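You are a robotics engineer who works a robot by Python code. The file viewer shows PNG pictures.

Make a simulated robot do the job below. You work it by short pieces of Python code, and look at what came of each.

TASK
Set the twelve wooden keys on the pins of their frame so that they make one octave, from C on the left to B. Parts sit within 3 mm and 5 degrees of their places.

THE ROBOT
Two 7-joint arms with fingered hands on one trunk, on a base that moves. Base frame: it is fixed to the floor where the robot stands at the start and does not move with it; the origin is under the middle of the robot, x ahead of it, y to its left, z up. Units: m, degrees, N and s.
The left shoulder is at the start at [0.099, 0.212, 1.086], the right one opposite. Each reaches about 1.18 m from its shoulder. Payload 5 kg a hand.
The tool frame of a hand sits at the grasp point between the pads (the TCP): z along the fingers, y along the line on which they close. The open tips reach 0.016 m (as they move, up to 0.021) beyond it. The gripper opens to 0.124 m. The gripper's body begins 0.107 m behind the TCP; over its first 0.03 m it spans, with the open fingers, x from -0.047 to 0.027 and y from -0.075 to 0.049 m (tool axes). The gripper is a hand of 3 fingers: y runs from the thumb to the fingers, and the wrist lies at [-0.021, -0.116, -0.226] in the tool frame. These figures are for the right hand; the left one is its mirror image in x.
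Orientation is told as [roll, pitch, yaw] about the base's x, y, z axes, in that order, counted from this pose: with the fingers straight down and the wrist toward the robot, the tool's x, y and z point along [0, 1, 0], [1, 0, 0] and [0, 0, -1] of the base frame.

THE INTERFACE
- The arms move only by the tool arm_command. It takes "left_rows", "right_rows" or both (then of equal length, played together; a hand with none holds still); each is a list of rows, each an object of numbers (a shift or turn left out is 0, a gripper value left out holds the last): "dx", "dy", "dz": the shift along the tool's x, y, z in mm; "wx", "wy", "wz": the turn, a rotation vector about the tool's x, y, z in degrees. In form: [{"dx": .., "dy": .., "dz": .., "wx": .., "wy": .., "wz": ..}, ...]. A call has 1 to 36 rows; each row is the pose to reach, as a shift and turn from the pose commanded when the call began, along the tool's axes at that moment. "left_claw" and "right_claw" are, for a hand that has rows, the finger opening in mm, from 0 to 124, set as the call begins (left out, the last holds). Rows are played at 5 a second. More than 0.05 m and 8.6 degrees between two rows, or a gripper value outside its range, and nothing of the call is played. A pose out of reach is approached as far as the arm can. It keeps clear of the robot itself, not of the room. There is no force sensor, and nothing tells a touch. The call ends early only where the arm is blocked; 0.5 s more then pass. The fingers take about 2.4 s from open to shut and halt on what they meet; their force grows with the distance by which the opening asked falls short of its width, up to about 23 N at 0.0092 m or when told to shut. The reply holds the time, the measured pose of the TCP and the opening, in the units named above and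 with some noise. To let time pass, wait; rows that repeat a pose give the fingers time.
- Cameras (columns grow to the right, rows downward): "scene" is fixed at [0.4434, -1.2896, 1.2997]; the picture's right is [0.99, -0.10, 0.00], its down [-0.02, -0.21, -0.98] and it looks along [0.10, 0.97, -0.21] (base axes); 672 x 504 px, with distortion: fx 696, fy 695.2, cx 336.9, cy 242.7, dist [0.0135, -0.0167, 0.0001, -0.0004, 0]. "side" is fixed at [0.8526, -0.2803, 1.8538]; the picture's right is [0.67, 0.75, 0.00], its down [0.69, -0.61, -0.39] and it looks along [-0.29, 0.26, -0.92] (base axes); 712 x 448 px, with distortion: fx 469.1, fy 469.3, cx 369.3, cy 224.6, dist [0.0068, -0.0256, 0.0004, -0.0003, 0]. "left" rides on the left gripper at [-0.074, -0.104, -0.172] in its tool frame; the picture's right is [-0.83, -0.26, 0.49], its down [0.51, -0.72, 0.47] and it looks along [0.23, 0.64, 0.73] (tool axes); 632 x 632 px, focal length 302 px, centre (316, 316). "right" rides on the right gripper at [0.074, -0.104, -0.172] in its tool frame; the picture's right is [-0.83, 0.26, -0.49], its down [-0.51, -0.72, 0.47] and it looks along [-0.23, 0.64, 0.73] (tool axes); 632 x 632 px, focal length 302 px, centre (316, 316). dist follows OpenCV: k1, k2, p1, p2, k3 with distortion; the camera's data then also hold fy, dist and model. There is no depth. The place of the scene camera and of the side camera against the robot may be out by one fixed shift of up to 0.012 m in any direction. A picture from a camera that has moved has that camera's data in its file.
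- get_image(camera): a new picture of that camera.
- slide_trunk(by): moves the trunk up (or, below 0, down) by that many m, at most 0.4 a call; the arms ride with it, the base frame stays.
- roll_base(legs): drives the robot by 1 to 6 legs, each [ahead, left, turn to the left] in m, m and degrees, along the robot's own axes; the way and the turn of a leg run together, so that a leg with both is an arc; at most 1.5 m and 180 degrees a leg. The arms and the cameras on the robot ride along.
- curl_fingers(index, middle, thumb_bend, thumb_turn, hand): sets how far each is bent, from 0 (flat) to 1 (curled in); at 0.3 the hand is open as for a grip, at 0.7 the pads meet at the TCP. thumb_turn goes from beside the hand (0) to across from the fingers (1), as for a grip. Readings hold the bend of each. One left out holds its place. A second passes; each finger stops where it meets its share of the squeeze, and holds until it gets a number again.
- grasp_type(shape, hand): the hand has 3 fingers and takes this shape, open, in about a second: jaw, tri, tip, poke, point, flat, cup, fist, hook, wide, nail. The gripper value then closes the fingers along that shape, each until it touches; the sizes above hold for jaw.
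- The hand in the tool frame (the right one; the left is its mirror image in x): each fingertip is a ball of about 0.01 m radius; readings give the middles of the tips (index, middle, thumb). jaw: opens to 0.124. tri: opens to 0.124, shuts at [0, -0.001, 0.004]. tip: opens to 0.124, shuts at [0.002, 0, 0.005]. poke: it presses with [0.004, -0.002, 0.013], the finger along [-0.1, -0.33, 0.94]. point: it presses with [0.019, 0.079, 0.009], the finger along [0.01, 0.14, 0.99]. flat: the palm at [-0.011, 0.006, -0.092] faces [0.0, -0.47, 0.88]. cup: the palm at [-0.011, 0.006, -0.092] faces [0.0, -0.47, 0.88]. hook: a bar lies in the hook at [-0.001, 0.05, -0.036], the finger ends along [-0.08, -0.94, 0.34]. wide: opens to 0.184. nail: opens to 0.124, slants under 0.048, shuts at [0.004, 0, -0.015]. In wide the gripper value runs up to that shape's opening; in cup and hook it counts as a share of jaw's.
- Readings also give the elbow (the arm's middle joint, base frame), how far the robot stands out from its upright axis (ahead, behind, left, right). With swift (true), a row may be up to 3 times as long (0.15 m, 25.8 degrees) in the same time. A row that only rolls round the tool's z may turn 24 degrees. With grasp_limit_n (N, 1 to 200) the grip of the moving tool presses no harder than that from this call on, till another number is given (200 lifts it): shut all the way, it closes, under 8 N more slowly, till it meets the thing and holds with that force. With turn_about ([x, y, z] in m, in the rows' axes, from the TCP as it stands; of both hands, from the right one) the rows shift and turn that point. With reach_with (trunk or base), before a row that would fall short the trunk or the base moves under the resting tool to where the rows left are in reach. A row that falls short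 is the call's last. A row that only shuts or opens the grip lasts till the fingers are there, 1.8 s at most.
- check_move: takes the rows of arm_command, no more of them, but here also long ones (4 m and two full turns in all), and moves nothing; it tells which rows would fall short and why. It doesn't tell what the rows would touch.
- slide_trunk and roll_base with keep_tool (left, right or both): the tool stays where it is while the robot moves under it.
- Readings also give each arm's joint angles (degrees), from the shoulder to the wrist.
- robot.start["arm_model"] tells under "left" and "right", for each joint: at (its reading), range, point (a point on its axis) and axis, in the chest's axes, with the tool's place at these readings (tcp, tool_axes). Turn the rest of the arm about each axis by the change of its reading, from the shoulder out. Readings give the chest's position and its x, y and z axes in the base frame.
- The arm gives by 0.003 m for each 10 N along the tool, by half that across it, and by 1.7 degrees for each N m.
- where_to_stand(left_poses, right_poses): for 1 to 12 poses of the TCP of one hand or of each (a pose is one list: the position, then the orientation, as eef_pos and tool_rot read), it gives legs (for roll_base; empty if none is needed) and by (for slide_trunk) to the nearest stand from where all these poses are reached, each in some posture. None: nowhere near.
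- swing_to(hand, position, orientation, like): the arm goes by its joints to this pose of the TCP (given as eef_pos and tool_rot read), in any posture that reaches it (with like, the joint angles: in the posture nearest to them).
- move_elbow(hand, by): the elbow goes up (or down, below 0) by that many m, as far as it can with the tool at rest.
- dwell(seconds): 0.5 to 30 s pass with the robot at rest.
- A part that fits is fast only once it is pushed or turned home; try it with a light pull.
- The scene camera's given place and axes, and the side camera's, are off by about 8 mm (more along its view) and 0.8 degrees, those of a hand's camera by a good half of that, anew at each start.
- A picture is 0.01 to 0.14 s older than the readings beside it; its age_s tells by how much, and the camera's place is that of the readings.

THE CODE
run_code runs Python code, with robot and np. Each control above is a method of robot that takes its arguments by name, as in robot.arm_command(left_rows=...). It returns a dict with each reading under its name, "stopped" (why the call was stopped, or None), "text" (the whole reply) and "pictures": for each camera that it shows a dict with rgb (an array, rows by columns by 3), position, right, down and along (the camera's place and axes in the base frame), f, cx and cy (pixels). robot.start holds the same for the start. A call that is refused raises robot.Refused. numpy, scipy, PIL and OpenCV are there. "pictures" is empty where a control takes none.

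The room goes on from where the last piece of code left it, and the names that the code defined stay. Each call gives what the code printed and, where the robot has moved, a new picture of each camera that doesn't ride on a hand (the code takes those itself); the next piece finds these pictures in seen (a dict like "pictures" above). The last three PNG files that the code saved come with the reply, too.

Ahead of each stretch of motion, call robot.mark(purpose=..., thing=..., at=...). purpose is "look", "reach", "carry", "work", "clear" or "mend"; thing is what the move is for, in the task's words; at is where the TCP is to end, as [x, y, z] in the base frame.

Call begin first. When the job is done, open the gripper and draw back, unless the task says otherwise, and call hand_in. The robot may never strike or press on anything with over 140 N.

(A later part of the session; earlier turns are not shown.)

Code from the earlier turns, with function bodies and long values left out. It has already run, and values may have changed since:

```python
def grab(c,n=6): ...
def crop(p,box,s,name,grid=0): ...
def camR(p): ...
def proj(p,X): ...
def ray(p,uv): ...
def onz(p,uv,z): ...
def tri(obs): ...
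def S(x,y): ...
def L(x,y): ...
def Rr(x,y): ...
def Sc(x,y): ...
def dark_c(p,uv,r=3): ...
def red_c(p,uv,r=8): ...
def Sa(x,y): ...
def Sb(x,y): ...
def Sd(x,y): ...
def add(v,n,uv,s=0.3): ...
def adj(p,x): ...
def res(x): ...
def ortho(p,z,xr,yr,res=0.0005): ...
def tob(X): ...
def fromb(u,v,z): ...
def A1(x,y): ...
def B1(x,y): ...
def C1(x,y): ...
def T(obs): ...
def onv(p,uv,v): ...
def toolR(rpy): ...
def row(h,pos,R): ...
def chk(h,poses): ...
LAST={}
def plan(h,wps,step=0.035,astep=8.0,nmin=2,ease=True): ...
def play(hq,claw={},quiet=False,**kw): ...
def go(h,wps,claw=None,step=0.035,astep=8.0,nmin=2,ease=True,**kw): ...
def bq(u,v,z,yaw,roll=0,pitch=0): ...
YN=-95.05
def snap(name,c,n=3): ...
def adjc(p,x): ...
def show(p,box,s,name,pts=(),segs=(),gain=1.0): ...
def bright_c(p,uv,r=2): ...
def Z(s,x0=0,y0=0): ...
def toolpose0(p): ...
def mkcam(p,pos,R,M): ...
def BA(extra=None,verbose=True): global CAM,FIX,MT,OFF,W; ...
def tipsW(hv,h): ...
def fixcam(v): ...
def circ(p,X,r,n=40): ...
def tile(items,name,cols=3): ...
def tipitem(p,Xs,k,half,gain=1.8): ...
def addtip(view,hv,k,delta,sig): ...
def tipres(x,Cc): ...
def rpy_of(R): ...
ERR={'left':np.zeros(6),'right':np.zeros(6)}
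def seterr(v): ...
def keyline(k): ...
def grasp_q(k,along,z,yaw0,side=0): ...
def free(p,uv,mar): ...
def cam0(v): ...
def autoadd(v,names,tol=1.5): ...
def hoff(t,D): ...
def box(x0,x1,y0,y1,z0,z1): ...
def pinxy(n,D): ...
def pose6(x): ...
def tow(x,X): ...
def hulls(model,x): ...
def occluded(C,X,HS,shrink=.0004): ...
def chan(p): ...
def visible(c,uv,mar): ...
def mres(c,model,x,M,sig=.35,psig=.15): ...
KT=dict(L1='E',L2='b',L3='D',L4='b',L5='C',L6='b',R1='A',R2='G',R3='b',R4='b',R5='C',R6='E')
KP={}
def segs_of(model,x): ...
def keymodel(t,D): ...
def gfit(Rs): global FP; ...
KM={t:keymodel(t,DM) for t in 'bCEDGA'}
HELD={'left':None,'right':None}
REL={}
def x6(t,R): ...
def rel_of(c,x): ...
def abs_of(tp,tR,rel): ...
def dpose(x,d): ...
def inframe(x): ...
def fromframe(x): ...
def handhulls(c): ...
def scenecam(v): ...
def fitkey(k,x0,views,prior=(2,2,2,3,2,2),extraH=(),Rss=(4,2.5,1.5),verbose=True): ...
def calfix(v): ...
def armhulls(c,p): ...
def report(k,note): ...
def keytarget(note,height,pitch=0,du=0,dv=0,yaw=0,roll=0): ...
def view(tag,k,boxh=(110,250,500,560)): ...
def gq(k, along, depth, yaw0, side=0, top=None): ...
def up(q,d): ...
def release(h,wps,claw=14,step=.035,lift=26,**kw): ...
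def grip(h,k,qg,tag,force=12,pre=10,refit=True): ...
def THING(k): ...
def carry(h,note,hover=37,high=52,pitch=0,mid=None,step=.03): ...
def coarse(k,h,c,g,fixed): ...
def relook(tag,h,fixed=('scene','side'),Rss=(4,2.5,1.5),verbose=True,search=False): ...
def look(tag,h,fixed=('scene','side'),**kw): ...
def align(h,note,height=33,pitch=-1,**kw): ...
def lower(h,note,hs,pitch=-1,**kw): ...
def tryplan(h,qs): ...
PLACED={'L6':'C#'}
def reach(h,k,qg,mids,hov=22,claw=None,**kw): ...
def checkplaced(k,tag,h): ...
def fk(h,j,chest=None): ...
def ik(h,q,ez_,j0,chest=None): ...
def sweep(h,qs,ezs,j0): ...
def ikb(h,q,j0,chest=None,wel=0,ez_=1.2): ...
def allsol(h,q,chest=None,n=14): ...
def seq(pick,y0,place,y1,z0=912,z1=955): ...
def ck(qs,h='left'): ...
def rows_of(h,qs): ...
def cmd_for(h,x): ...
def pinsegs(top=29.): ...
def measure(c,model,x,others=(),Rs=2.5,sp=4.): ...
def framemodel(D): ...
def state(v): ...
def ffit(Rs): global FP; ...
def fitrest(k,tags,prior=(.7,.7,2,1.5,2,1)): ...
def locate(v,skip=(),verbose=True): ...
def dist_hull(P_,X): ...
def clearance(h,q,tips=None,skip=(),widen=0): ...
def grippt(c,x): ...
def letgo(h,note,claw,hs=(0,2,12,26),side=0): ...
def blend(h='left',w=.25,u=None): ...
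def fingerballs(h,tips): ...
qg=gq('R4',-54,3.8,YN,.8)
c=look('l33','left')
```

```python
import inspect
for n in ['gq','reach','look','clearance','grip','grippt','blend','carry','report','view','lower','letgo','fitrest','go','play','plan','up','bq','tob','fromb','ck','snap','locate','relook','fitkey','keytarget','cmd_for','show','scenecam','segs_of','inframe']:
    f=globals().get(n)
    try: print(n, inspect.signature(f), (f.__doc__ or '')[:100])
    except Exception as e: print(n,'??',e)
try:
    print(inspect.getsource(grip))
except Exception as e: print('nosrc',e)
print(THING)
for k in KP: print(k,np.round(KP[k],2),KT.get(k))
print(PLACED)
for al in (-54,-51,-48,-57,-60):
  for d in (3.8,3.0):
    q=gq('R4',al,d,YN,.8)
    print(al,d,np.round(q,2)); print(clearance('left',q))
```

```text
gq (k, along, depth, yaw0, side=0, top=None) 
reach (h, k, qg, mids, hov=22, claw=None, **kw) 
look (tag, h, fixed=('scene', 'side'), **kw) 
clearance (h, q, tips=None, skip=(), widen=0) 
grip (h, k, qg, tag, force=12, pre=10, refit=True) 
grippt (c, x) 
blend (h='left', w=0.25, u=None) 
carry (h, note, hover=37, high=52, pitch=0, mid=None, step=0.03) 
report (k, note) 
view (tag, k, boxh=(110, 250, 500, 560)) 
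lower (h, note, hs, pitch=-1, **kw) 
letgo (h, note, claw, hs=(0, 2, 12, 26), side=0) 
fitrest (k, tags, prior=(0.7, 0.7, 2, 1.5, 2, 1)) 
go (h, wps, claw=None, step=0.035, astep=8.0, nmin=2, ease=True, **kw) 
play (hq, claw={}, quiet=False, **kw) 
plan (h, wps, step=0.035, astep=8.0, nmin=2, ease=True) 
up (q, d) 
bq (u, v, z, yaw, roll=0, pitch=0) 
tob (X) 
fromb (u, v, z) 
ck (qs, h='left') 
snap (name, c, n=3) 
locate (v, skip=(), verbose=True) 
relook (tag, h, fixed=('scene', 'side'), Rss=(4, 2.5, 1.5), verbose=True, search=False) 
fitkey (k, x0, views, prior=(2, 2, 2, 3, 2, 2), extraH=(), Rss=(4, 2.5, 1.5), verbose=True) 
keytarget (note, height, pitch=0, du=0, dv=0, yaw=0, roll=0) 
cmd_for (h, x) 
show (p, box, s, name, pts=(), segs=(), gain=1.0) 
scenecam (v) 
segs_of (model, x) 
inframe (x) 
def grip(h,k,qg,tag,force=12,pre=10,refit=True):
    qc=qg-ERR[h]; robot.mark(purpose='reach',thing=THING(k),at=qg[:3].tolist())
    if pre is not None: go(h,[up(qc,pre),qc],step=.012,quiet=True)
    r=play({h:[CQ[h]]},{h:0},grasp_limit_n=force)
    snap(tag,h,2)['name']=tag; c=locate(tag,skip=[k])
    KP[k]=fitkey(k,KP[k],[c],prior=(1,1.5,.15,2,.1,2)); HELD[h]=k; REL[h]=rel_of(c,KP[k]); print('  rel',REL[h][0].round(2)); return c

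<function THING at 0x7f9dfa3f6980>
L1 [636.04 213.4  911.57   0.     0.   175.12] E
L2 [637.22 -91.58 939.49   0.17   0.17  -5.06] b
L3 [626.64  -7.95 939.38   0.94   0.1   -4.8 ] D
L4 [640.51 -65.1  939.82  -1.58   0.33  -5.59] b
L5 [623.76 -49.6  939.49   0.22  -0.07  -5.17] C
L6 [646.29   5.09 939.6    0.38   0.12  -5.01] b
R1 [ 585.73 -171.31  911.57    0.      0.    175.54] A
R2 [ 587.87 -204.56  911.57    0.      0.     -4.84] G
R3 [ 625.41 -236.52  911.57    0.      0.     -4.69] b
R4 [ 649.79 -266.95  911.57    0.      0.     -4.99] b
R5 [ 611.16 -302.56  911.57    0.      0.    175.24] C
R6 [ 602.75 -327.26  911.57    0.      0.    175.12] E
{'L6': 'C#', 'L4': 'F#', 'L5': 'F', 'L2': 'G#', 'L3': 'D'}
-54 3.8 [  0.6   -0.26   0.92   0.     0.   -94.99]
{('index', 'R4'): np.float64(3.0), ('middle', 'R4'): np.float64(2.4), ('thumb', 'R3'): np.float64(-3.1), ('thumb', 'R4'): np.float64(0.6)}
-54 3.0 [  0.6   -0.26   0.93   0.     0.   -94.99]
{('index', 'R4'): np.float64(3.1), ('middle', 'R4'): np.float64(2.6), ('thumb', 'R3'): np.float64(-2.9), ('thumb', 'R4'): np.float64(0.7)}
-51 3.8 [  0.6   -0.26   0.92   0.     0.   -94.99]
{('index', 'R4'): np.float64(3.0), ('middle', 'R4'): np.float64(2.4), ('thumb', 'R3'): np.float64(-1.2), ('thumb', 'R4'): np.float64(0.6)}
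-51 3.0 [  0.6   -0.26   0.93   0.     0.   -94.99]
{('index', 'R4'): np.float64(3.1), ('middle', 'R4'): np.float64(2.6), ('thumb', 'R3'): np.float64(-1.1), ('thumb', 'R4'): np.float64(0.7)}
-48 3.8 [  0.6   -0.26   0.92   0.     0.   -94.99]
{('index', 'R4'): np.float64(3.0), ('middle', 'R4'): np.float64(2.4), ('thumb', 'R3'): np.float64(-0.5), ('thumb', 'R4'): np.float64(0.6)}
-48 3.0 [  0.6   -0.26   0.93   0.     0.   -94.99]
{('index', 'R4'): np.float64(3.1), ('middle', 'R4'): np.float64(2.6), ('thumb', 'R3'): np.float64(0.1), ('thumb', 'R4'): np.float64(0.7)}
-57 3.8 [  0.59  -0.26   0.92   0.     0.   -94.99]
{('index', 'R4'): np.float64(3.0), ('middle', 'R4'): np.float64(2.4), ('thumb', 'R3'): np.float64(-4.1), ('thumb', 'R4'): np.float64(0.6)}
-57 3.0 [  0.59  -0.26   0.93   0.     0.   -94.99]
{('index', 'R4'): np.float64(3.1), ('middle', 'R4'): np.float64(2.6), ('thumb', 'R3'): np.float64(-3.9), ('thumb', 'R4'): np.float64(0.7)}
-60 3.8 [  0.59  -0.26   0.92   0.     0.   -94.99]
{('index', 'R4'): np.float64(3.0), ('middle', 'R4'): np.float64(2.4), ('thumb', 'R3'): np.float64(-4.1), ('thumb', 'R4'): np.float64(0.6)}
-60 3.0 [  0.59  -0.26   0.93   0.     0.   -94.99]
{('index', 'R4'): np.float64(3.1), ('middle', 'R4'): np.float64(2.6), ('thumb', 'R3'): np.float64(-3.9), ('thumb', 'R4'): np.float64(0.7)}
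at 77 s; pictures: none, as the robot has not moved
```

```python
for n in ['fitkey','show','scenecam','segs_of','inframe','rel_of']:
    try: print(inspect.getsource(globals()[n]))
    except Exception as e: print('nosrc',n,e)
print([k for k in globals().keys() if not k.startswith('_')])
print(KM.keys())
print(KM['b'] if 'b' in KM else None)
view('l33','R4')
```

```text
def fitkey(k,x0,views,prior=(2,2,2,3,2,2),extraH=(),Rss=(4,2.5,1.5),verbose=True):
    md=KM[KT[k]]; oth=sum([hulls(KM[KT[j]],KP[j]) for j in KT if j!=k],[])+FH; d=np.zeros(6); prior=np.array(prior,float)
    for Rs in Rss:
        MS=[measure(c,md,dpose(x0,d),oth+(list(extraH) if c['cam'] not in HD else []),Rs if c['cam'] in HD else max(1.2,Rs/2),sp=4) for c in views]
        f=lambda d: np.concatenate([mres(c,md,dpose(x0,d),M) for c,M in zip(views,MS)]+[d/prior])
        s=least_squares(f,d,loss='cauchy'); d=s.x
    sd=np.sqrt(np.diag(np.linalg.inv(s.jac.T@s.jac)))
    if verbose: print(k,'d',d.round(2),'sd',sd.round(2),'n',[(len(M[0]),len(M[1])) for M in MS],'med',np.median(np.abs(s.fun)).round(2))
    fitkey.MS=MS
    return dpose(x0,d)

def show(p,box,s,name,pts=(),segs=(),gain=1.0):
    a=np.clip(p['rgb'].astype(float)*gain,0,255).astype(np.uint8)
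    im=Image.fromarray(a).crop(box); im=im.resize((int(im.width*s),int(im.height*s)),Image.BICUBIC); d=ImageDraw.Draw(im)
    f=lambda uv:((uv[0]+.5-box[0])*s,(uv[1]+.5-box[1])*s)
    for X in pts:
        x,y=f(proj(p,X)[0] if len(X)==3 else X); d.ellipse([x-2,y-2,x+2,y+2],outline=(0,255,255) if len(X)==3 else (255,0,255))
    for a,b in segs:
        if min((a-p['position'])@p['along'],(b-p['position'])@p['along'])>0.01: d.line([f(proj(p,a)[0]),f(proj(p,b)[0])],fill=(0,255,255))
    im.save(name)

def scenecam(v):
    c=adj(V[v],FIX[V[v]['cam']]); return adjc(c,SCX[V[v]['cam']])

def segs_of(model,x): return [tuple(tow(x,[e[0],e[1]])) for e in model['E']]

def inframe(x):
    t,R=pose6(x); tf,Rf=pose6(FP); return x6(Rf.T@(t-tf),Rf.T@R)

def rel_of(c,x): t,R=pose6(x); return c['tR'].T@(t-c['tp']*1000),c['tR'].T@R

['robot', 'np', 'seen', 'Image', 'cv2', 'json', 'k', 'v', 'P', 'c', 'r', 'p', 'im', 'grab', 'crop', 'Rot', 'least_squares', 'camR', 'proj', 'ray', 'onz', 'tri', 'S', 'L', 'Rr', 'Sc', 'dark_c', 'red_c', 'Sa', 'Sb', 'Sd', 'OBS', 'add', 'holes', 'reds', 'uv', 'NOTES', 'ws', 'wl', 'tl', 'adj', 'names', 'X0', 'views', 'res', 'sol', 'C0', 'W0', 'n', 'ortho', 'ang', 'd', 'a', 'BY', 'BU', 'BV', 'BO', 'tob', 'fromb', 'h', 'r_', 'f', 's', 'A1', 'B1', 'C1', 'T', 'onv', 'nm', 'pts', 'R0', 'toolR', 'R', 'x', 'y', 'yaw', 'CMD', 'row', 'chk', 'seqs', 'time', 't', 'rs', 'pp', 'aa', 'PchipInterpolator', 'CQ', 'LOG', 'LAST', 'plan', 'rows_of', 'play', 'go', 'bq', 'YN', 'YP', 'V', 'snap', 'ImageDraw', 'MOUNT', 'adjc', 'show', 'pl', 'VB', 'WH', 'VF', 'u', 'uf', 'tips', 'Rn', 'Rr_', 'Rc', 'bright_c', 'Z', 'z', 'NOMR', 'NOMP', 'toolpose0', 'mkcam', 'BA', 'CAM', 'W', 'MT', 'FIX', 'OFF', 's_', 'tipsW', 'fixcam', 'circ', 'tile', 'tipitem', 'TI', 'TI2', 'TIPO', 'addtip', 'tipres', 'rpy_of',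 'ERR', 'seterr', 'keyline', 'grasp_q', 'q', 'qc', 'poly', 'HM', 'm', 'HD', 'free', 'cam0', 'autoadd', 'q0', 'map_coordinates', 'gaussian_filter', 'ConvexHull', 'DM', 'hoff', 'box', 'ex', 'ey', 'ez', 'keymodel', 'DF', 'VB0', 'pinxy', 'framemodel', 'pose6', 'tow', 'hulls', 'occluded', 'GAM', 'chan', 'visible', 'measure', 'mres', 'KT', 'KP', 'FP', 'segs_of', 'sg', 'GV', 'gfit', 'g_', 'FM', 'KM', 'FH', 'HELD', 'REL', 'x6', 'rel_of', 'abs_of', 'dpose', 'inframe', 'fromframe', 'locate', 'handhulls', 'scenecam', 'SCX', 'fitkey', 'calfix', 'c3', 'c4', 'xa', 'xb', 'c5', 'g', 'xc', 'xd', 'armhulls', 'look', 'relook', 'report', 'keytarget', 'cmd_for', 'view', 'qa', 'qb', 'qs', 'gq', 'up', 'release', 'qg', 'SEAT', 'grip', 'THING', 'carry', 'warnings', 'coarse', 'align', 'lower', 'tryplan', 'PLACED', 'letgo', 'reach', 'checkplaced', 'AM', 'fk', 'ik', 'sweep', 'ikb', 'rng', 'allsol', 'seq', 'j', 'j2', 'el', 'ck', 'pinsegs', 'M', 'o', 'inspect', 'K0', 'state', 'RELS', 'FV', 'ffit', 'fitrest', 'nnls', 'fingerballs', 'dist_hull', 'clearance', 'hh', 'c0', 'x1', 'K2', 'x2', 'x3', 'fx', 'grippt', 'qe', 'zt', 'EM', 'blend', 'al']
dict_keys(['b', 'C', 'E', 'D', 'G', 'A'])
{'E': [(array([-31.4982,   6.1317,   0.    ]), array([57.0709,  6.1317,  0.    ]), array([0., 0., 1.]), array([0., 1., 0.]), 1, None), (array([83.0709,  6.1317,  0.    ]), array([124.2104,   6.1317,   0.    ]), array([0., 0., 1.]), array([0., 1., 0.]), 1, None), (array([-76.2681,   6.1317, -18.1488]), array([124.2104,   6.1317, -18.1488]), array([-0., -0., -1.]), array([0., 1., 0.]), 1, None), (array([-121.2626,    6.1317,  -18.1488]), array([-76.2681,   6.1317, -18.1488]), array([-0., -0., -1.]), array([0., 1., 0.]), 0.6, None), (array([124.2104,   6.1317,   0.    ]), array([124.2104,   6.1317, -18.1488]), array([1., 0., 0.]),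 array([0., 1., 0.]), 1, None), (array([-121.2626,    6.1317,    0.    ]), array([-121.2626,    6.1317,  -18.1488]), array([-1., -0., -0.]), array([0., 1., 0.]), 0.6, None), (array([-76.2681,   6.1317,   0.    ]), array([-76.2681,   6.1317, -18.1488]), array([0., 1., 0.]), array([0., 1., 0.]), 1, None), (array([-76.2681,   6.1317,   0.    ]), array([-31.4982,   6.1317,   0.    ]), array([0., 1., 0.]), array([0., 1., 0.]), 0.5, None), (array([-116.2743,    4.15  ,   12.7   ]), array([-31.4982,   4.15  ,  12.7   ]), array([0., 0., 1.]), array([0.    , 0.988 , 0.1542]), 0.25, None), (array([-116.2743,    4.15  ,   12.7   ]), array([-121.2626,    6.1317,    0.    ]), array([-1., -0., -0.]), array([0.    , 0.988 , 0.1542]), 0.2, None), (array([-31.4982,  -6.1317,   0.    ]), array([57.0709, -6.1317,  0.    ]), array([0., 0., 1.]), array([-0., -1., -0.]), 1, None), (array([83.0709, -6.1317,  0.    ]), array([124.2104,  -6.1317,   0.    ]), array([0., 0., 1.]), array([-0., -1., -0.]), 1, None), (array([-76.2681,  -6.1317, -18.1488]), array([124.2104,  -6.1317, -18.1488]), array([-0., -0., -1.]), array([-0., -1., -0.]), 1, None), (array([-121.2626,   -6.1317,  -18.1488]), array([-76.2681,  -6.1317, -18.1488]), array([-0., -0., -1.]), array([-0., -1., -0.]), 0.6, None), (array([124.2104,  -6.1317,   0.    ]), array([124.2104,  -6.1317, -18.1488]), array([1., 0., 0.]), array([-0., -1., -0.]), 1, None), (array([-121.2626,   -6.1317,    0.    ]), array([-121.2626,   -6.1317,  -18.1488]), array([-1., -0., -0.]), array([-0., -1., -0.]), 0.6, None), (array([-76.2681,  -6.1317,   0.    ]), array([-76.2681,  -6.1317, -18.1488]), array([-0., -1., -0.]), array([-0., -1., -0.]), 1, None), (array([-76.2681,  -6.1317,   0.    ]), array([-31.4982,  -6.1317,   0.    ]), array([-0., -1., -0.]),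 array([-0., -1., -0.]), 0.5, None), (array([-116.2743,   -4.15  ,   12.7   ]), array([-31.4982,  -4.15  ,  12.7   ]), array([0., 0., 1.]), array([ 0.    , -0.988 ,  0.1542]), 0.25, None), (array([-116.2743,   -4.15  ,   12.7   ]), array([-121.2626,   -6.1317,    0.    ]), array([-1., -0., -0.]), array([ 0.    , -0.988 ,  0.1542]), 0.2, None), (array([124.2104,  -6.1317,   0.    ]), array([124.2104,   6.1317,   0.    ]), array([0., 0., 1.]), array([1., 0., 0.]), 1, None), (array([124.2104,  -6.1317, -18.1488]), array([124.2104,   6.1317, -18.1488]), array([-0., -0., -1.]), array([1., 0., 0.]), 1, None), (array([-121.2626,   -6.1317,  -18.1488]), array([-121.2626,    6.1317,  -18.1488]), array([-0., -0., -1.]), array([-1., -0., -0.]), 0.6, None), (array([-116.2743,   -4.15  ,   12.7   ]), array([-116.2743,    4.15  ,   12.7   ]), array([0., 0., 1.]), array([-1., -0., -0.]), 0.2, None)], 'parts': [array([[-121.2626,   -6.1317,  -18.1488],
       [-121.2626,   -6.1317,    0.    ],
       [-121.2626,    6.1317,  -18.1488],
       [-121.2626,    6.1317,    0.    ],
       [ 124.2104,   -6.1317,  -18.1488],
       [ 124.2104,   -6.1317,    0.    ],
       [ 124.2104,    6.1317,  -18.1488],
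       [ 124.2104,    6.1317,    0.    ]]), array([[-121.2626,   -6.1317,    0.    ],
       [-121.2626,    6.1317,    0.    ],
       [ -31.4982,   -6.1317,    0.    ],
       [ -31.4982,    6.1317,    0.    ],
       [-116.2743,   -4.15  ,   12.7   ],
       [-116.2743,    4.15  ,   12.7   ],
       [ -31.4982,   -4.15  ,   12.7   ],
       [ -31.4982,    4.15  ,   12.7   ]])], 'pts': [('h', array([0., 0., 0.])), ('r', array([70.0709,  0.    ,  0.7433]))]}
at 77 s; pictures: a.png, b.png
```

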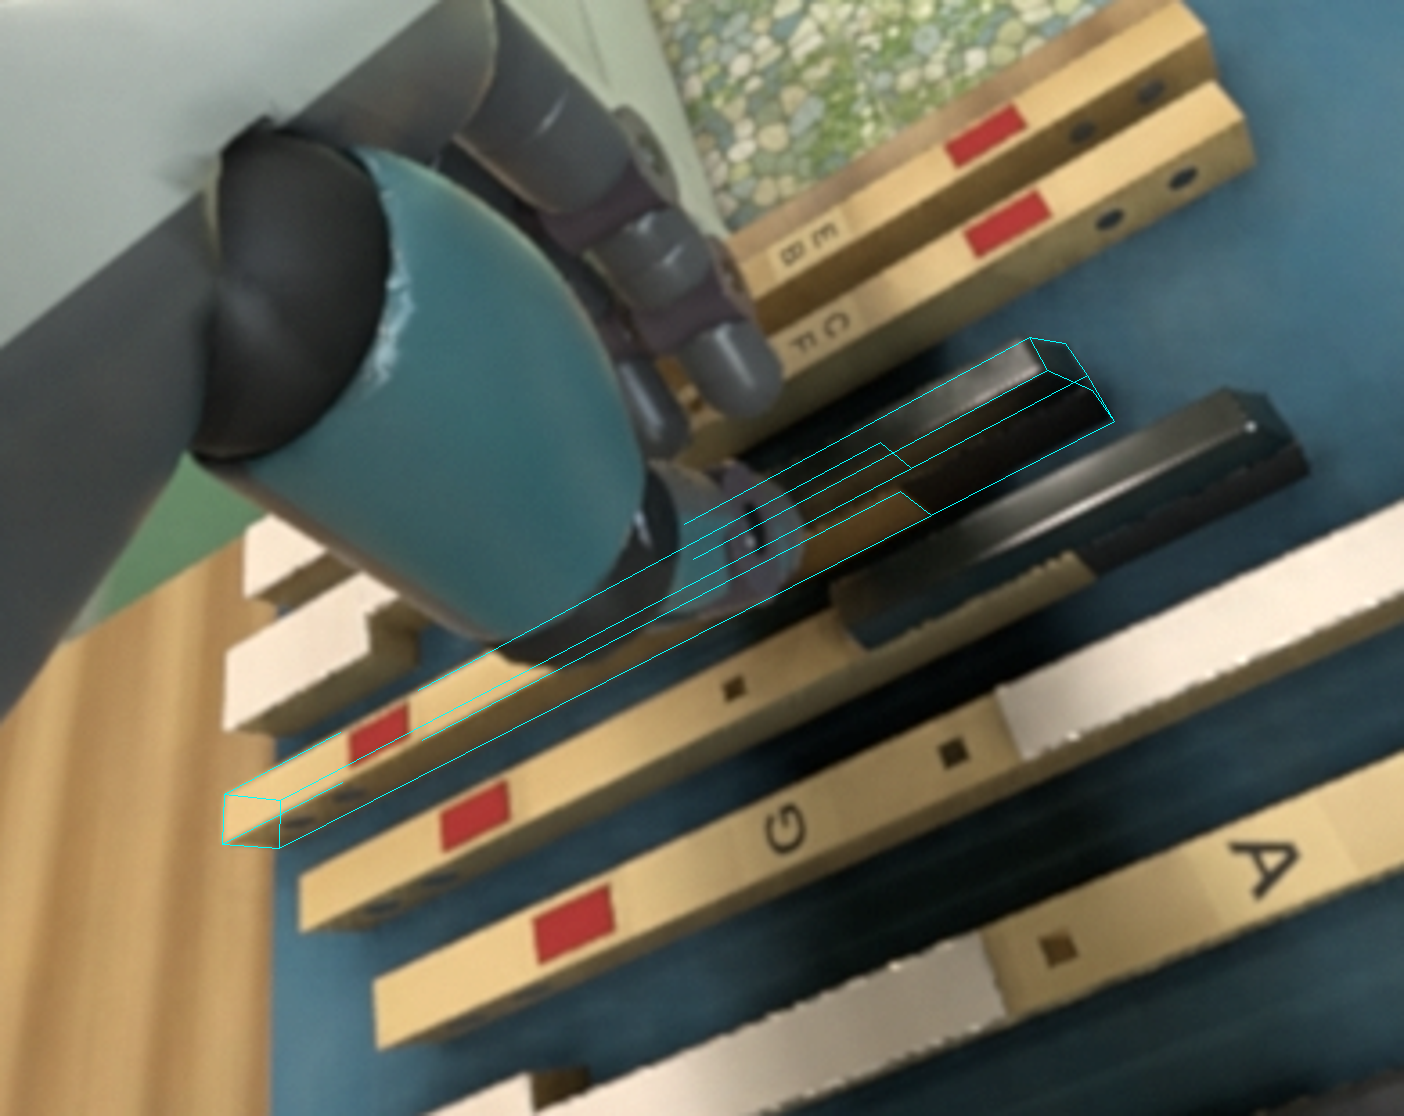

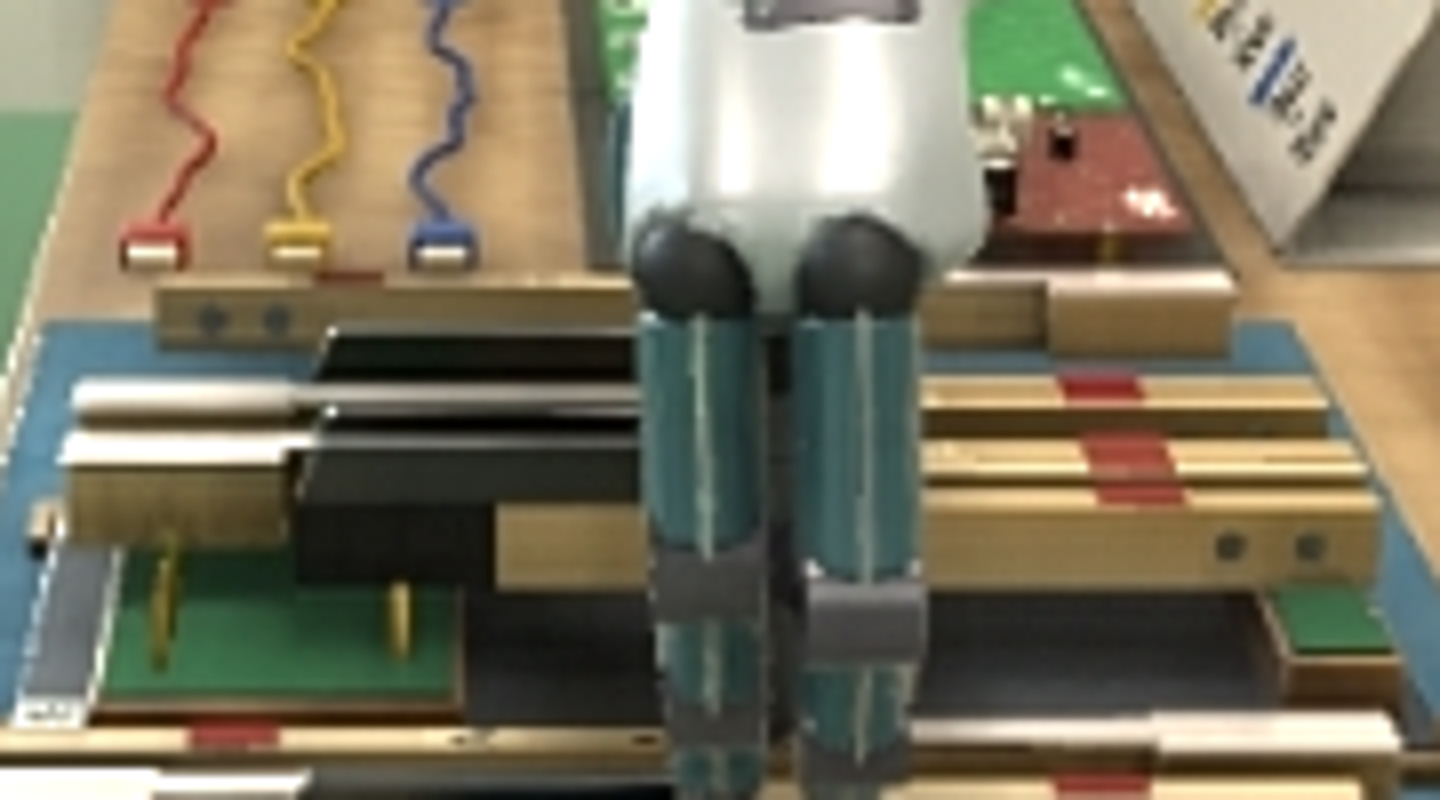

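```python
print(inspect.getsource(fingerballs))
print(LAST['left_fingertips'])
for nm,t,r_ in fingerballs('left',np.array(LAST['left_fingertips'])): print(nm,np.round(t,1),r_)
c=CAM['l33']
# back-project R3's rear top end
top=lambda uv,z: tob(onz(c,uv,z/1000))
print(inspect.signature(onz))
def bp(px,py,z,box=(110,250),s=3.6):
    uv=np.array([px/s+box[0]-.5,py/s+box[1]-.5]); X=onz(c,uv,z/1000); t,R=pose6(KP['R3']); return R.T@(X*1000-t)
print(bp(830,577,924.3),bp(840,615,924.3),bp(862,650,911.6),bp(838,614,911.6))
show(c,(310,380,400,450),12,'a.png',segs=segs_of(KM['b'],KP['R3']),gain=2.2)
show(c,(310,380,400,450),12,'b.png',gain=2.2)
```

```text
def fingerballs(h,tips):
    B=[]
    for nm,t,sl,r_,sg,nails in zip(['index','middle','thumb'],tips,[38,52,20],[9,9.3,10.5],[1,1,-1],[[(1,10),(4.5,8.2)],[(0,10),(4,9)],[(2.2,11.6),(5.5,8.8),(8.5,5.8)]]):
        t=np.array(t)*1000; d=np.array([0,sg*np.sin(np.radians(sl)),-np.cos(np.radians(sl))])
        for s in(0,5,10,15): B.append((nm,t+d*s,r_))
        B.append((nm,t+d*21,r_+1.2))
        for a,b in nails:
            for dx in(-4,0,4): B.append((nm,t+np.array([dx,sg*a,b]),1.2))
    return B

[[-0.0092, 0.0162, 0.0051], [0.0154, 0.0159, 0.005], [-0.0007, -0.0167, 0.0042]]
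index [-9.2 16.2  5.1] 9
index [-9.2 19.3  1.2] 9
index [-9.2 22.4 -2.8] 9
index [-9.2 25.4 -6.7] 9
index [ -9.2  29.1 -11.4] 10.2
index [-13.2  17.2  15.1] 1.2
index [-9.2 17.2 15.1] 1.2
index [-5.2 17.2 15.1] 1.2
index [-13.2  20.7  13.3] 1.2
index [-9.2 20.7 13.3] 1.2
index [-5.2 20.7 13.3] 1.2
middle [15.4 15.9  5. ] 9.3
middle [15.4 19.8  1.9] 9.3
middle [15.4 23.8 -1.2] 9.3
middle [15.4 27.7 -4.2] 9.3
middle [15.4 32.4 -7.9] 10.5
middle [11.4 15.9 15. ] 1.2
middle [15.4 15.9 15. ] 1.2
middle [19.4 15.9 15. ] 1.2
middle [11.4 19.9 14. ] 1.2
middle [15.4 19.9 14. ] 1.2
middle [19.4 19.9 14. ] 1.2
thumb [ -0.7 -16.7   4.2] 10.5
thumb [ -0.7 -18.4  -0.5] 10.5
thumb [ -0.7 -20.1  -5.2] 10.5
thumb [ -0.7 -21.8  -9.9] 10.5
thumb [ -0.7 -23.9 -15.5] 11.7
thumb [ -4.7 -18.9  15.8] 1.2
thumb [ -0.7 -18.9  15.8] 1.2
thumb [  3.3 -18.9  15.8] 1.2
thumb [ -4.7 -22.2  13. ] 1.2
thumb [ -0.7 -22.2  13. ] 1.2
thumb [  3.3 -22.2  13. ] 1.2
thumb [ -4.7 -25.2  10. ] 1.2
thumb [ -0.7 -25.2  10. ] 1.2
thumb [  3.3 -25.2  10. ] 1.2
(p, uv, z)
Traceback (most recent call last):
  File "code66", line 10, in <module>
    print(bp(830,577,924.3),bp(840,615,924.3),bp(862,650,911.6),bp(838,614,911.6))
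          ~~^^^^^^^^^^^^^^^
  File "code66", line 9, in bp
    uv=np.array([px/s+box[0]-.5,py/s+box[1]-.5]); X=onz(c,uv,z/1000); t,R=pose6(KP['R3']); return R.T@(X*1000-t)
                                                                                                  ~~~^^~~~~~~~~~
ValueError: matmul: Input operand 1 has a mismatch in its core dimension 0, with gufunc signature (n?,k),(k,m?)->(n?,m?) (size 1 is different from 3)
at 77 s; pictures: none, as the robot has not moved
```

```python
def bp(px,py,z,box=(110,250),s=3.6,k='R3'):
    uv=np.array([px/s+box[0]-.5,py/s+box[1]-.5]); X=np.ravel(onz(c,uv,z/1000)); t,R=pose6(KP[k]); return (R.T@(X*1000-t)).round(1)
print(bp(830,577,924.3),bp(840,615,924.3),bp(862,650,911.6),bp(838,614,911.6))
show(c,(310,380,400,450),12,'a.png',segs=segs_of(KM['b'],KP['R3']),gain=2.2)
show(c,(310,380,400,450),12,'b.png',gain=2.2)
for k in ['R1','R2','R3','R4','R5','R6']: print(k,tob(KP[k][:3]/1000).round(1),KP[k][5].round(2))
```

```text
[-32.8  -6.6  12.7] [-32.2   1.1  12.7] [-29.7   4.5   0. ] [-27.3  -4.2   0. ]
R1 [[ -27.5 -120.7  911.6]] 175.54
R2 [[ -22.5 -153.7  911.6]] -4.84
R3 [[  17.7 -182.2  911.6]] -4.69
R4 [[  44.7 -210.4  911.6]] -4.99
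R5 [[   9.4 -249.2  911.6]] 175.24
R6 [[   3.2 -274.6  911.6]] 175.12
at 77 s; pictures: a.png, b.png
```

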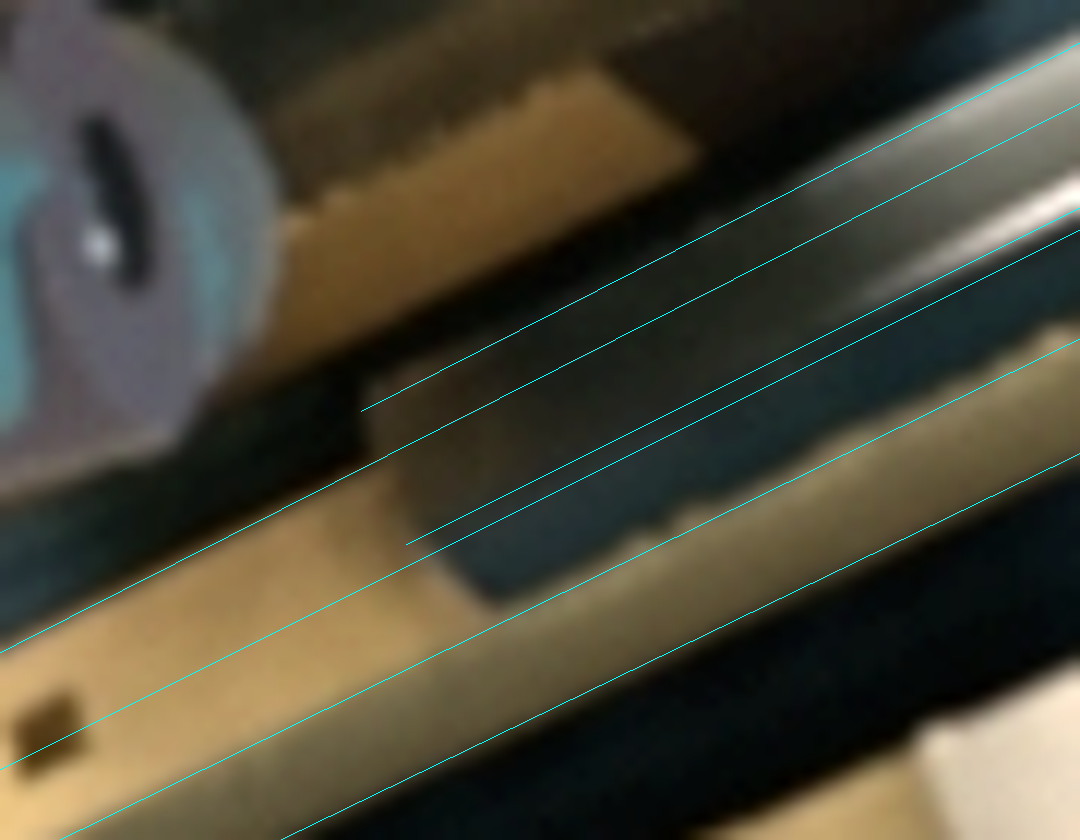

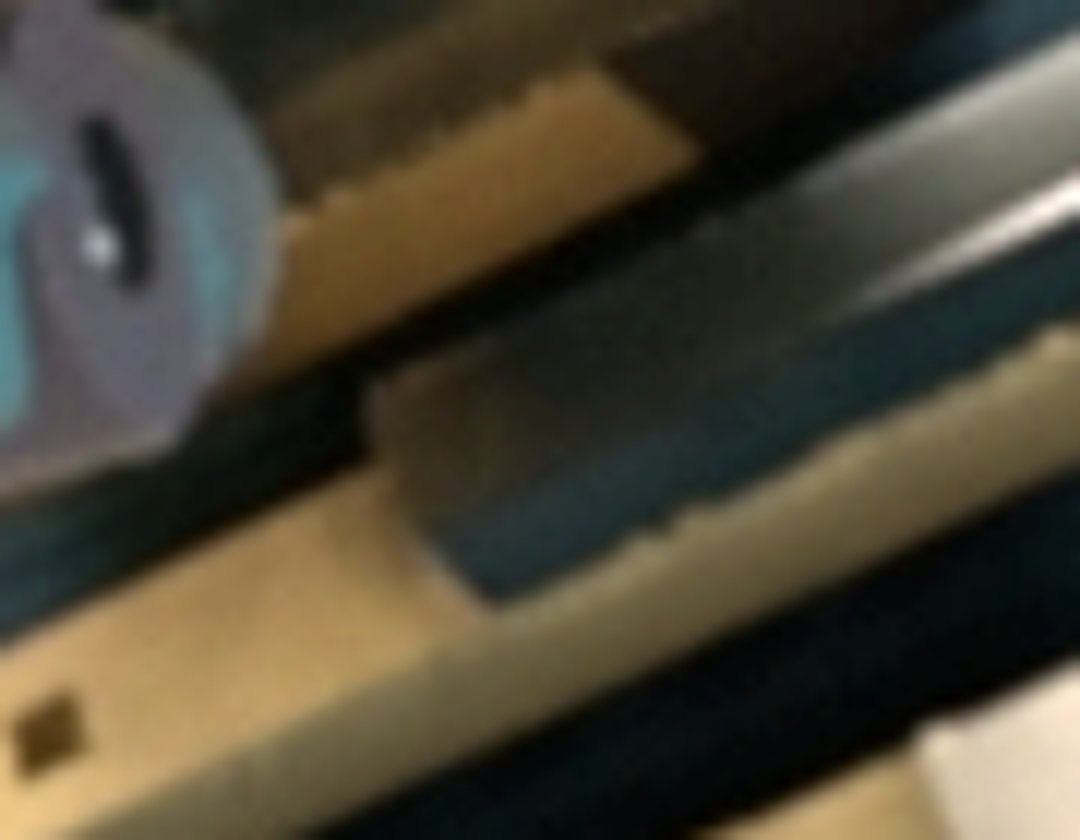

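```python
def grip2(h,k,qdown,qg,tag,force=12,pre=10):
    # come down at qdown, close while easing over to qg
    robot.mark(purpose='reach',thing=THING(k),at=qg[:3].tolist())
    qd=qdown-ERR[h]; qc=qg-ERR[h]
    if pre is not None: go(h,[up(qd,pre),qd],step=.012,quiet=True)
    r=play({h:[(qd+qc)/2,qc,qc]},{h:0},grasp_limit_n=force)
    snap(tag,h,2)['name']=tag; c=locate(tag,skip=[k])
    KP[k]=fitkey(k,KP[k],[c],prior=(1,1.5,.15,2,.1,2)); HELD[h]=k; REL[h]=rel_of(c,KP[k]); print('  rel',REL[h][0].round(2)); return c
qd=gq('R4',-49,3.3,YN,1.2); qg=gq('R4',-49,3.3,YN,.4)
print(clearance('left',qd))
c=grip2('left','R4',qd,qg,'l34',force=13,pre=11)
print(grippt(c,KP['R4']).round(2), ERR['left'].round(4))
snap('l34scene','scene',3)['name']='l34scene'
view('l34','R4')
```

```text
{('index', 'R4'): np.float64(3.5), ('middle', 'R4'): np.float64(2.9), ('thumb', 'R3'): np.float64(0.1), ('thumb', 'R4'): np.float64(0.3)}
left t 77.9 rows 2 stopped None err mm [ 2.2 -2.4 -0.2] deg [0.13 0.13 0.46] open 0.0132
left t 79.3 rows 3 stopped None err mm [ 2.9 -1.  -0.8] deg [0.23 0.13 0.46] open 0.0068
  tips [[-0.008, 0.012, 0.0049], [0.0155, 0.013, 0.0055], [0.0003, -0.0129, 0.0028]] joints [134.4, 13.6, -92.1, 100.0, 104.5, -52.0, -11.1] elbow [0.5669, 0.2902, 1.1571]
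l34 shift [-0.06  0.77  0.31  0.   -0.   -0.02] n 766 nF 23 med 0.31 ERR [ 2.86 -0.17 -0.52] [0.23 0.17 0.36]
R4 d [ 0.34  0.96 -0.01  1.5   0.01 -0.17] sd [0.26 0.18 0.14 0.82 0.09 0.11] n [(96, 1)] med 0.2
  rel [48.84  0.49 11.14]
[-48.86   0.43   6.54] [ 0.0029 -0.0002 -0.0005  0.2261  0.1693  0.3608]
at 79 s; pictures: scene, side, a.png, b.png
```

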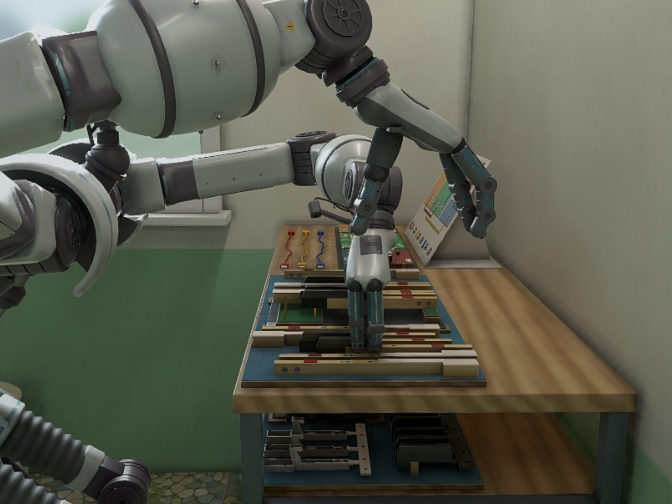

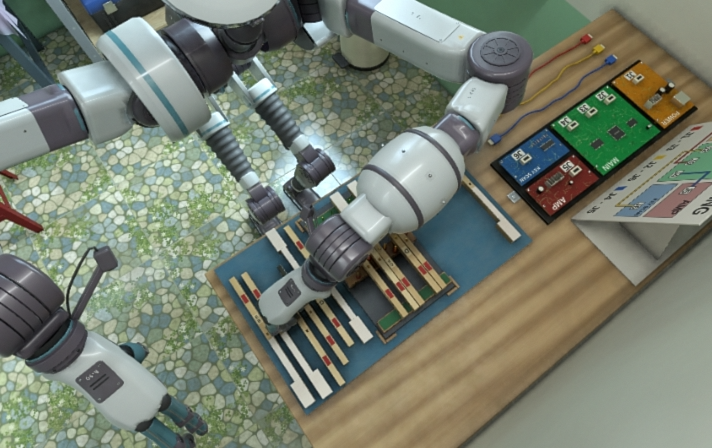

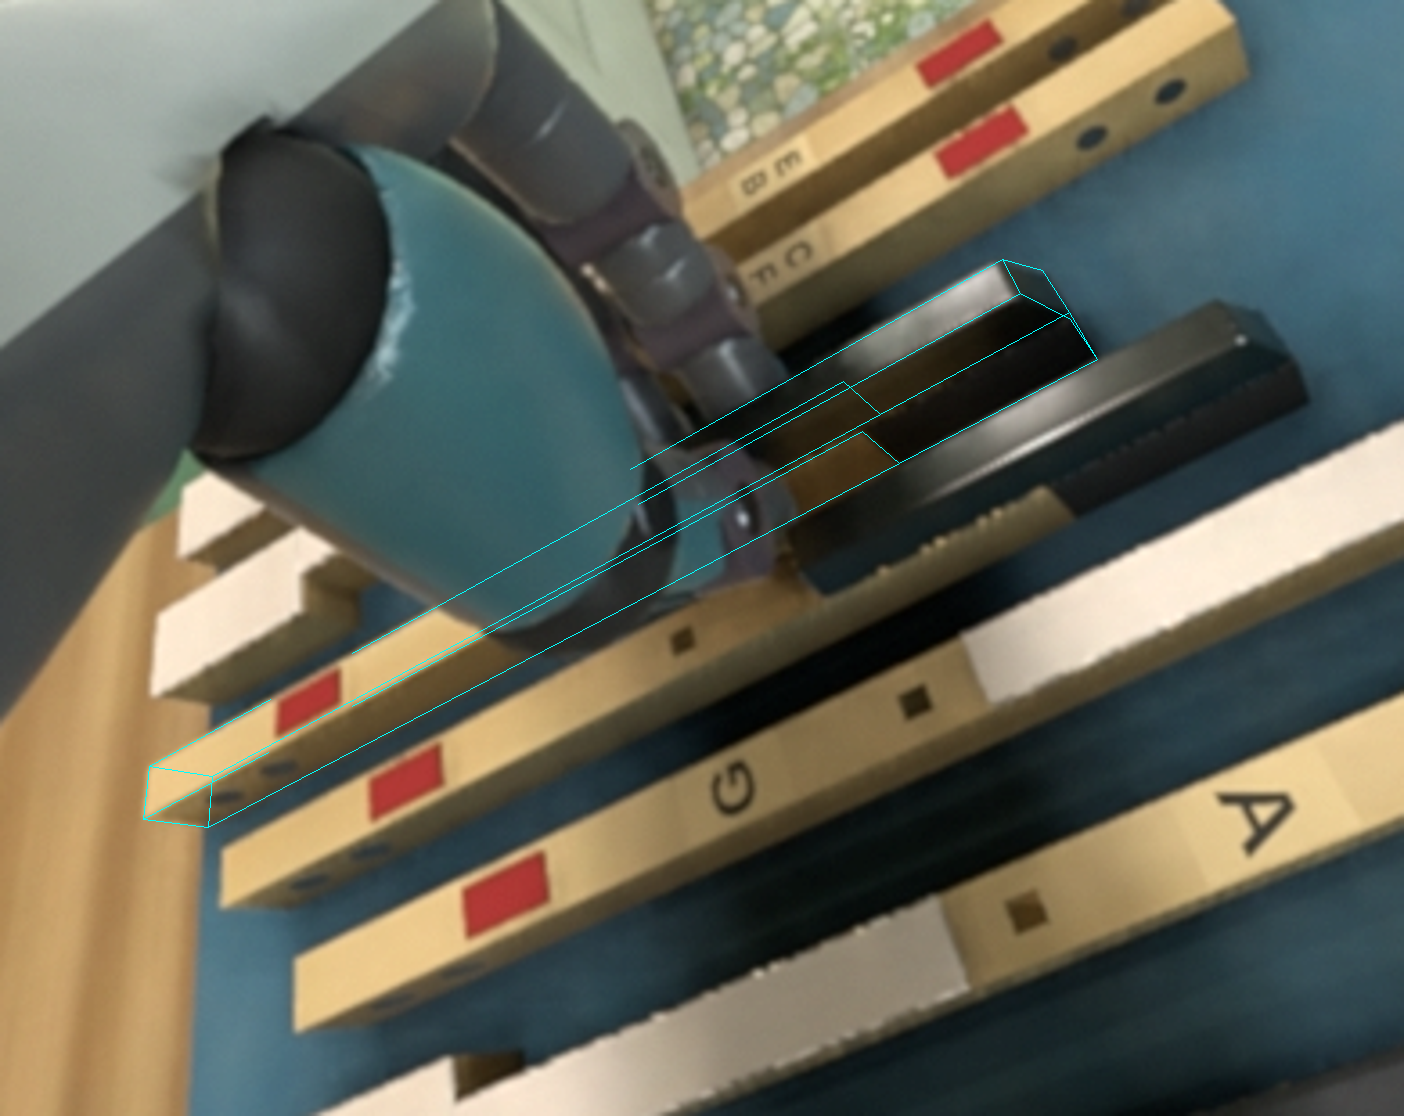

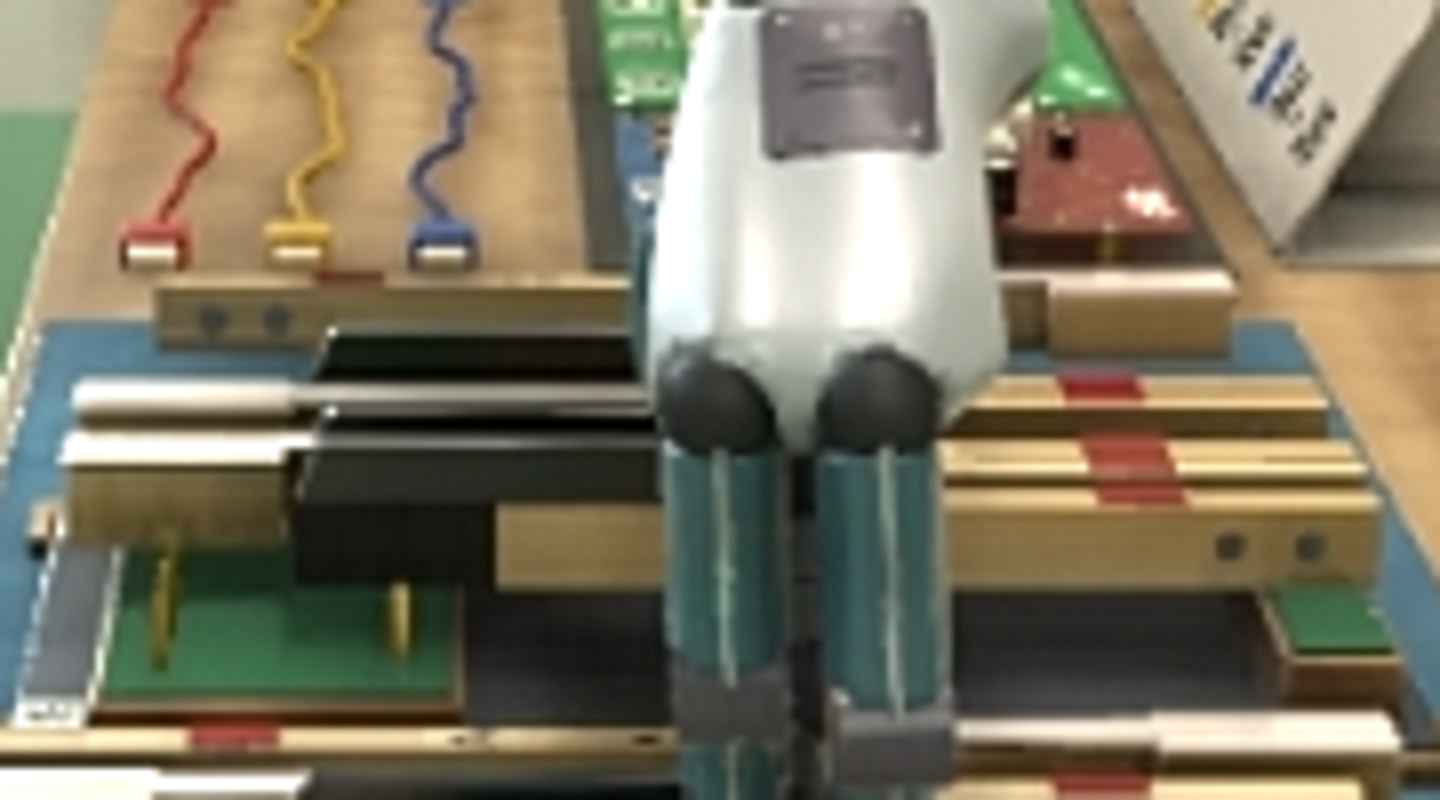

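```python
x=fitkey('R3',KP['R3'],[CAM['l34']],prior=(1,1.5,.15,2,.1,2))
blend(w=0)
for hh in (12,10,8.5,7): print(hh,clearance('left',cmd_for('left',keytarget('D#',hh,-3))+ERR['left']))
carry('left','D#',hover=47,high=62,pitch=-1)
look('l35','left',search=True); report('R4','D#'); view('l35','R4')
```

```text
R3 d [-0.11  0.14  0.03  0.93 -0.01 -0.15] sd [0.17 0.09 0.14 0.39 0.08 0.06] n [(214, 1)] med 0.17
12 {('index', 'F'): np.float64(5.1), ('middle', 'F'): np.float64(4.8), ('thumb', 'D'): np.float64(1.0), ('thumb', 'C#'): np.float64(0.7)}
10 {('index', 'F'): np.float64(4.1), ('middle', 'F'): np.float64(3.8), ('middle', 'F#'): np.float64(4.5), ('thumb', 'D'): np.float64(-1.0), ('thumb', 'C#'): np.float64(-0.0)}
8.5 {('index', 'F'): np.float64(3.8), ('middle', 'F'): np.float64(3.5), ('middle', 'F#'): np.float64(3.3), ('thumb', 'D'): np.float64(-1.2), ('thumb', 'C#'): np.float64(-0.7)}
7 {('index', 'F'): np.float64(3.1), ('middle', 'F'): np.float64(2.6), ('middle', 'pinE'): np.float64(5.9), ('middle', 'F#'): np.float64(2.2), ('thumb', 'D'): np.float64(-1.4), ('thumb', 'C#'): np.float64(-1.2)}
left t 83.4 rows 14 stopped None err mm [ 4.  -2.   0.7] deg [-0.28 -0.14 -0.01] open 0.0057
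  coarse [[38.5, 3.0, 4.0, 1.0], [37.9, 3.0, 4.5, 1.0]]
l35 shift [-1.19  0.68  0.03 -0.01  0.01  0.04] n 326 nF 91 med 0.17 ERR [ 2.71 -1.98  0.32] [-0.25 -0.19 -0.05]
R4 d [ 0.02 -0.02 -0.09  0.12 -0.08  0.05] sd [0.11 0.11 0.13 0.45 0.09 0.07] n [(127, 1), (59, 1), (42, 2)] med 0.19
  moved in hand [-1.03  1.39 -3.73  2.35  3.81  1.  ]  hand-only [17.98 32.82 60.82  2.11  3.16  0.75]
  key in frame [17.99 32.81 60.73  2.24  3.08  0.79]
  D#: hole bottom off [-0.98  0.62 42.62] front off [-0.83 -0.73 47.88] rear off [-1.17  2.3  36.06] rpy [2.24 3.08 0.79]
at 83 s; pictures: scene, side, a.png, b.png
```

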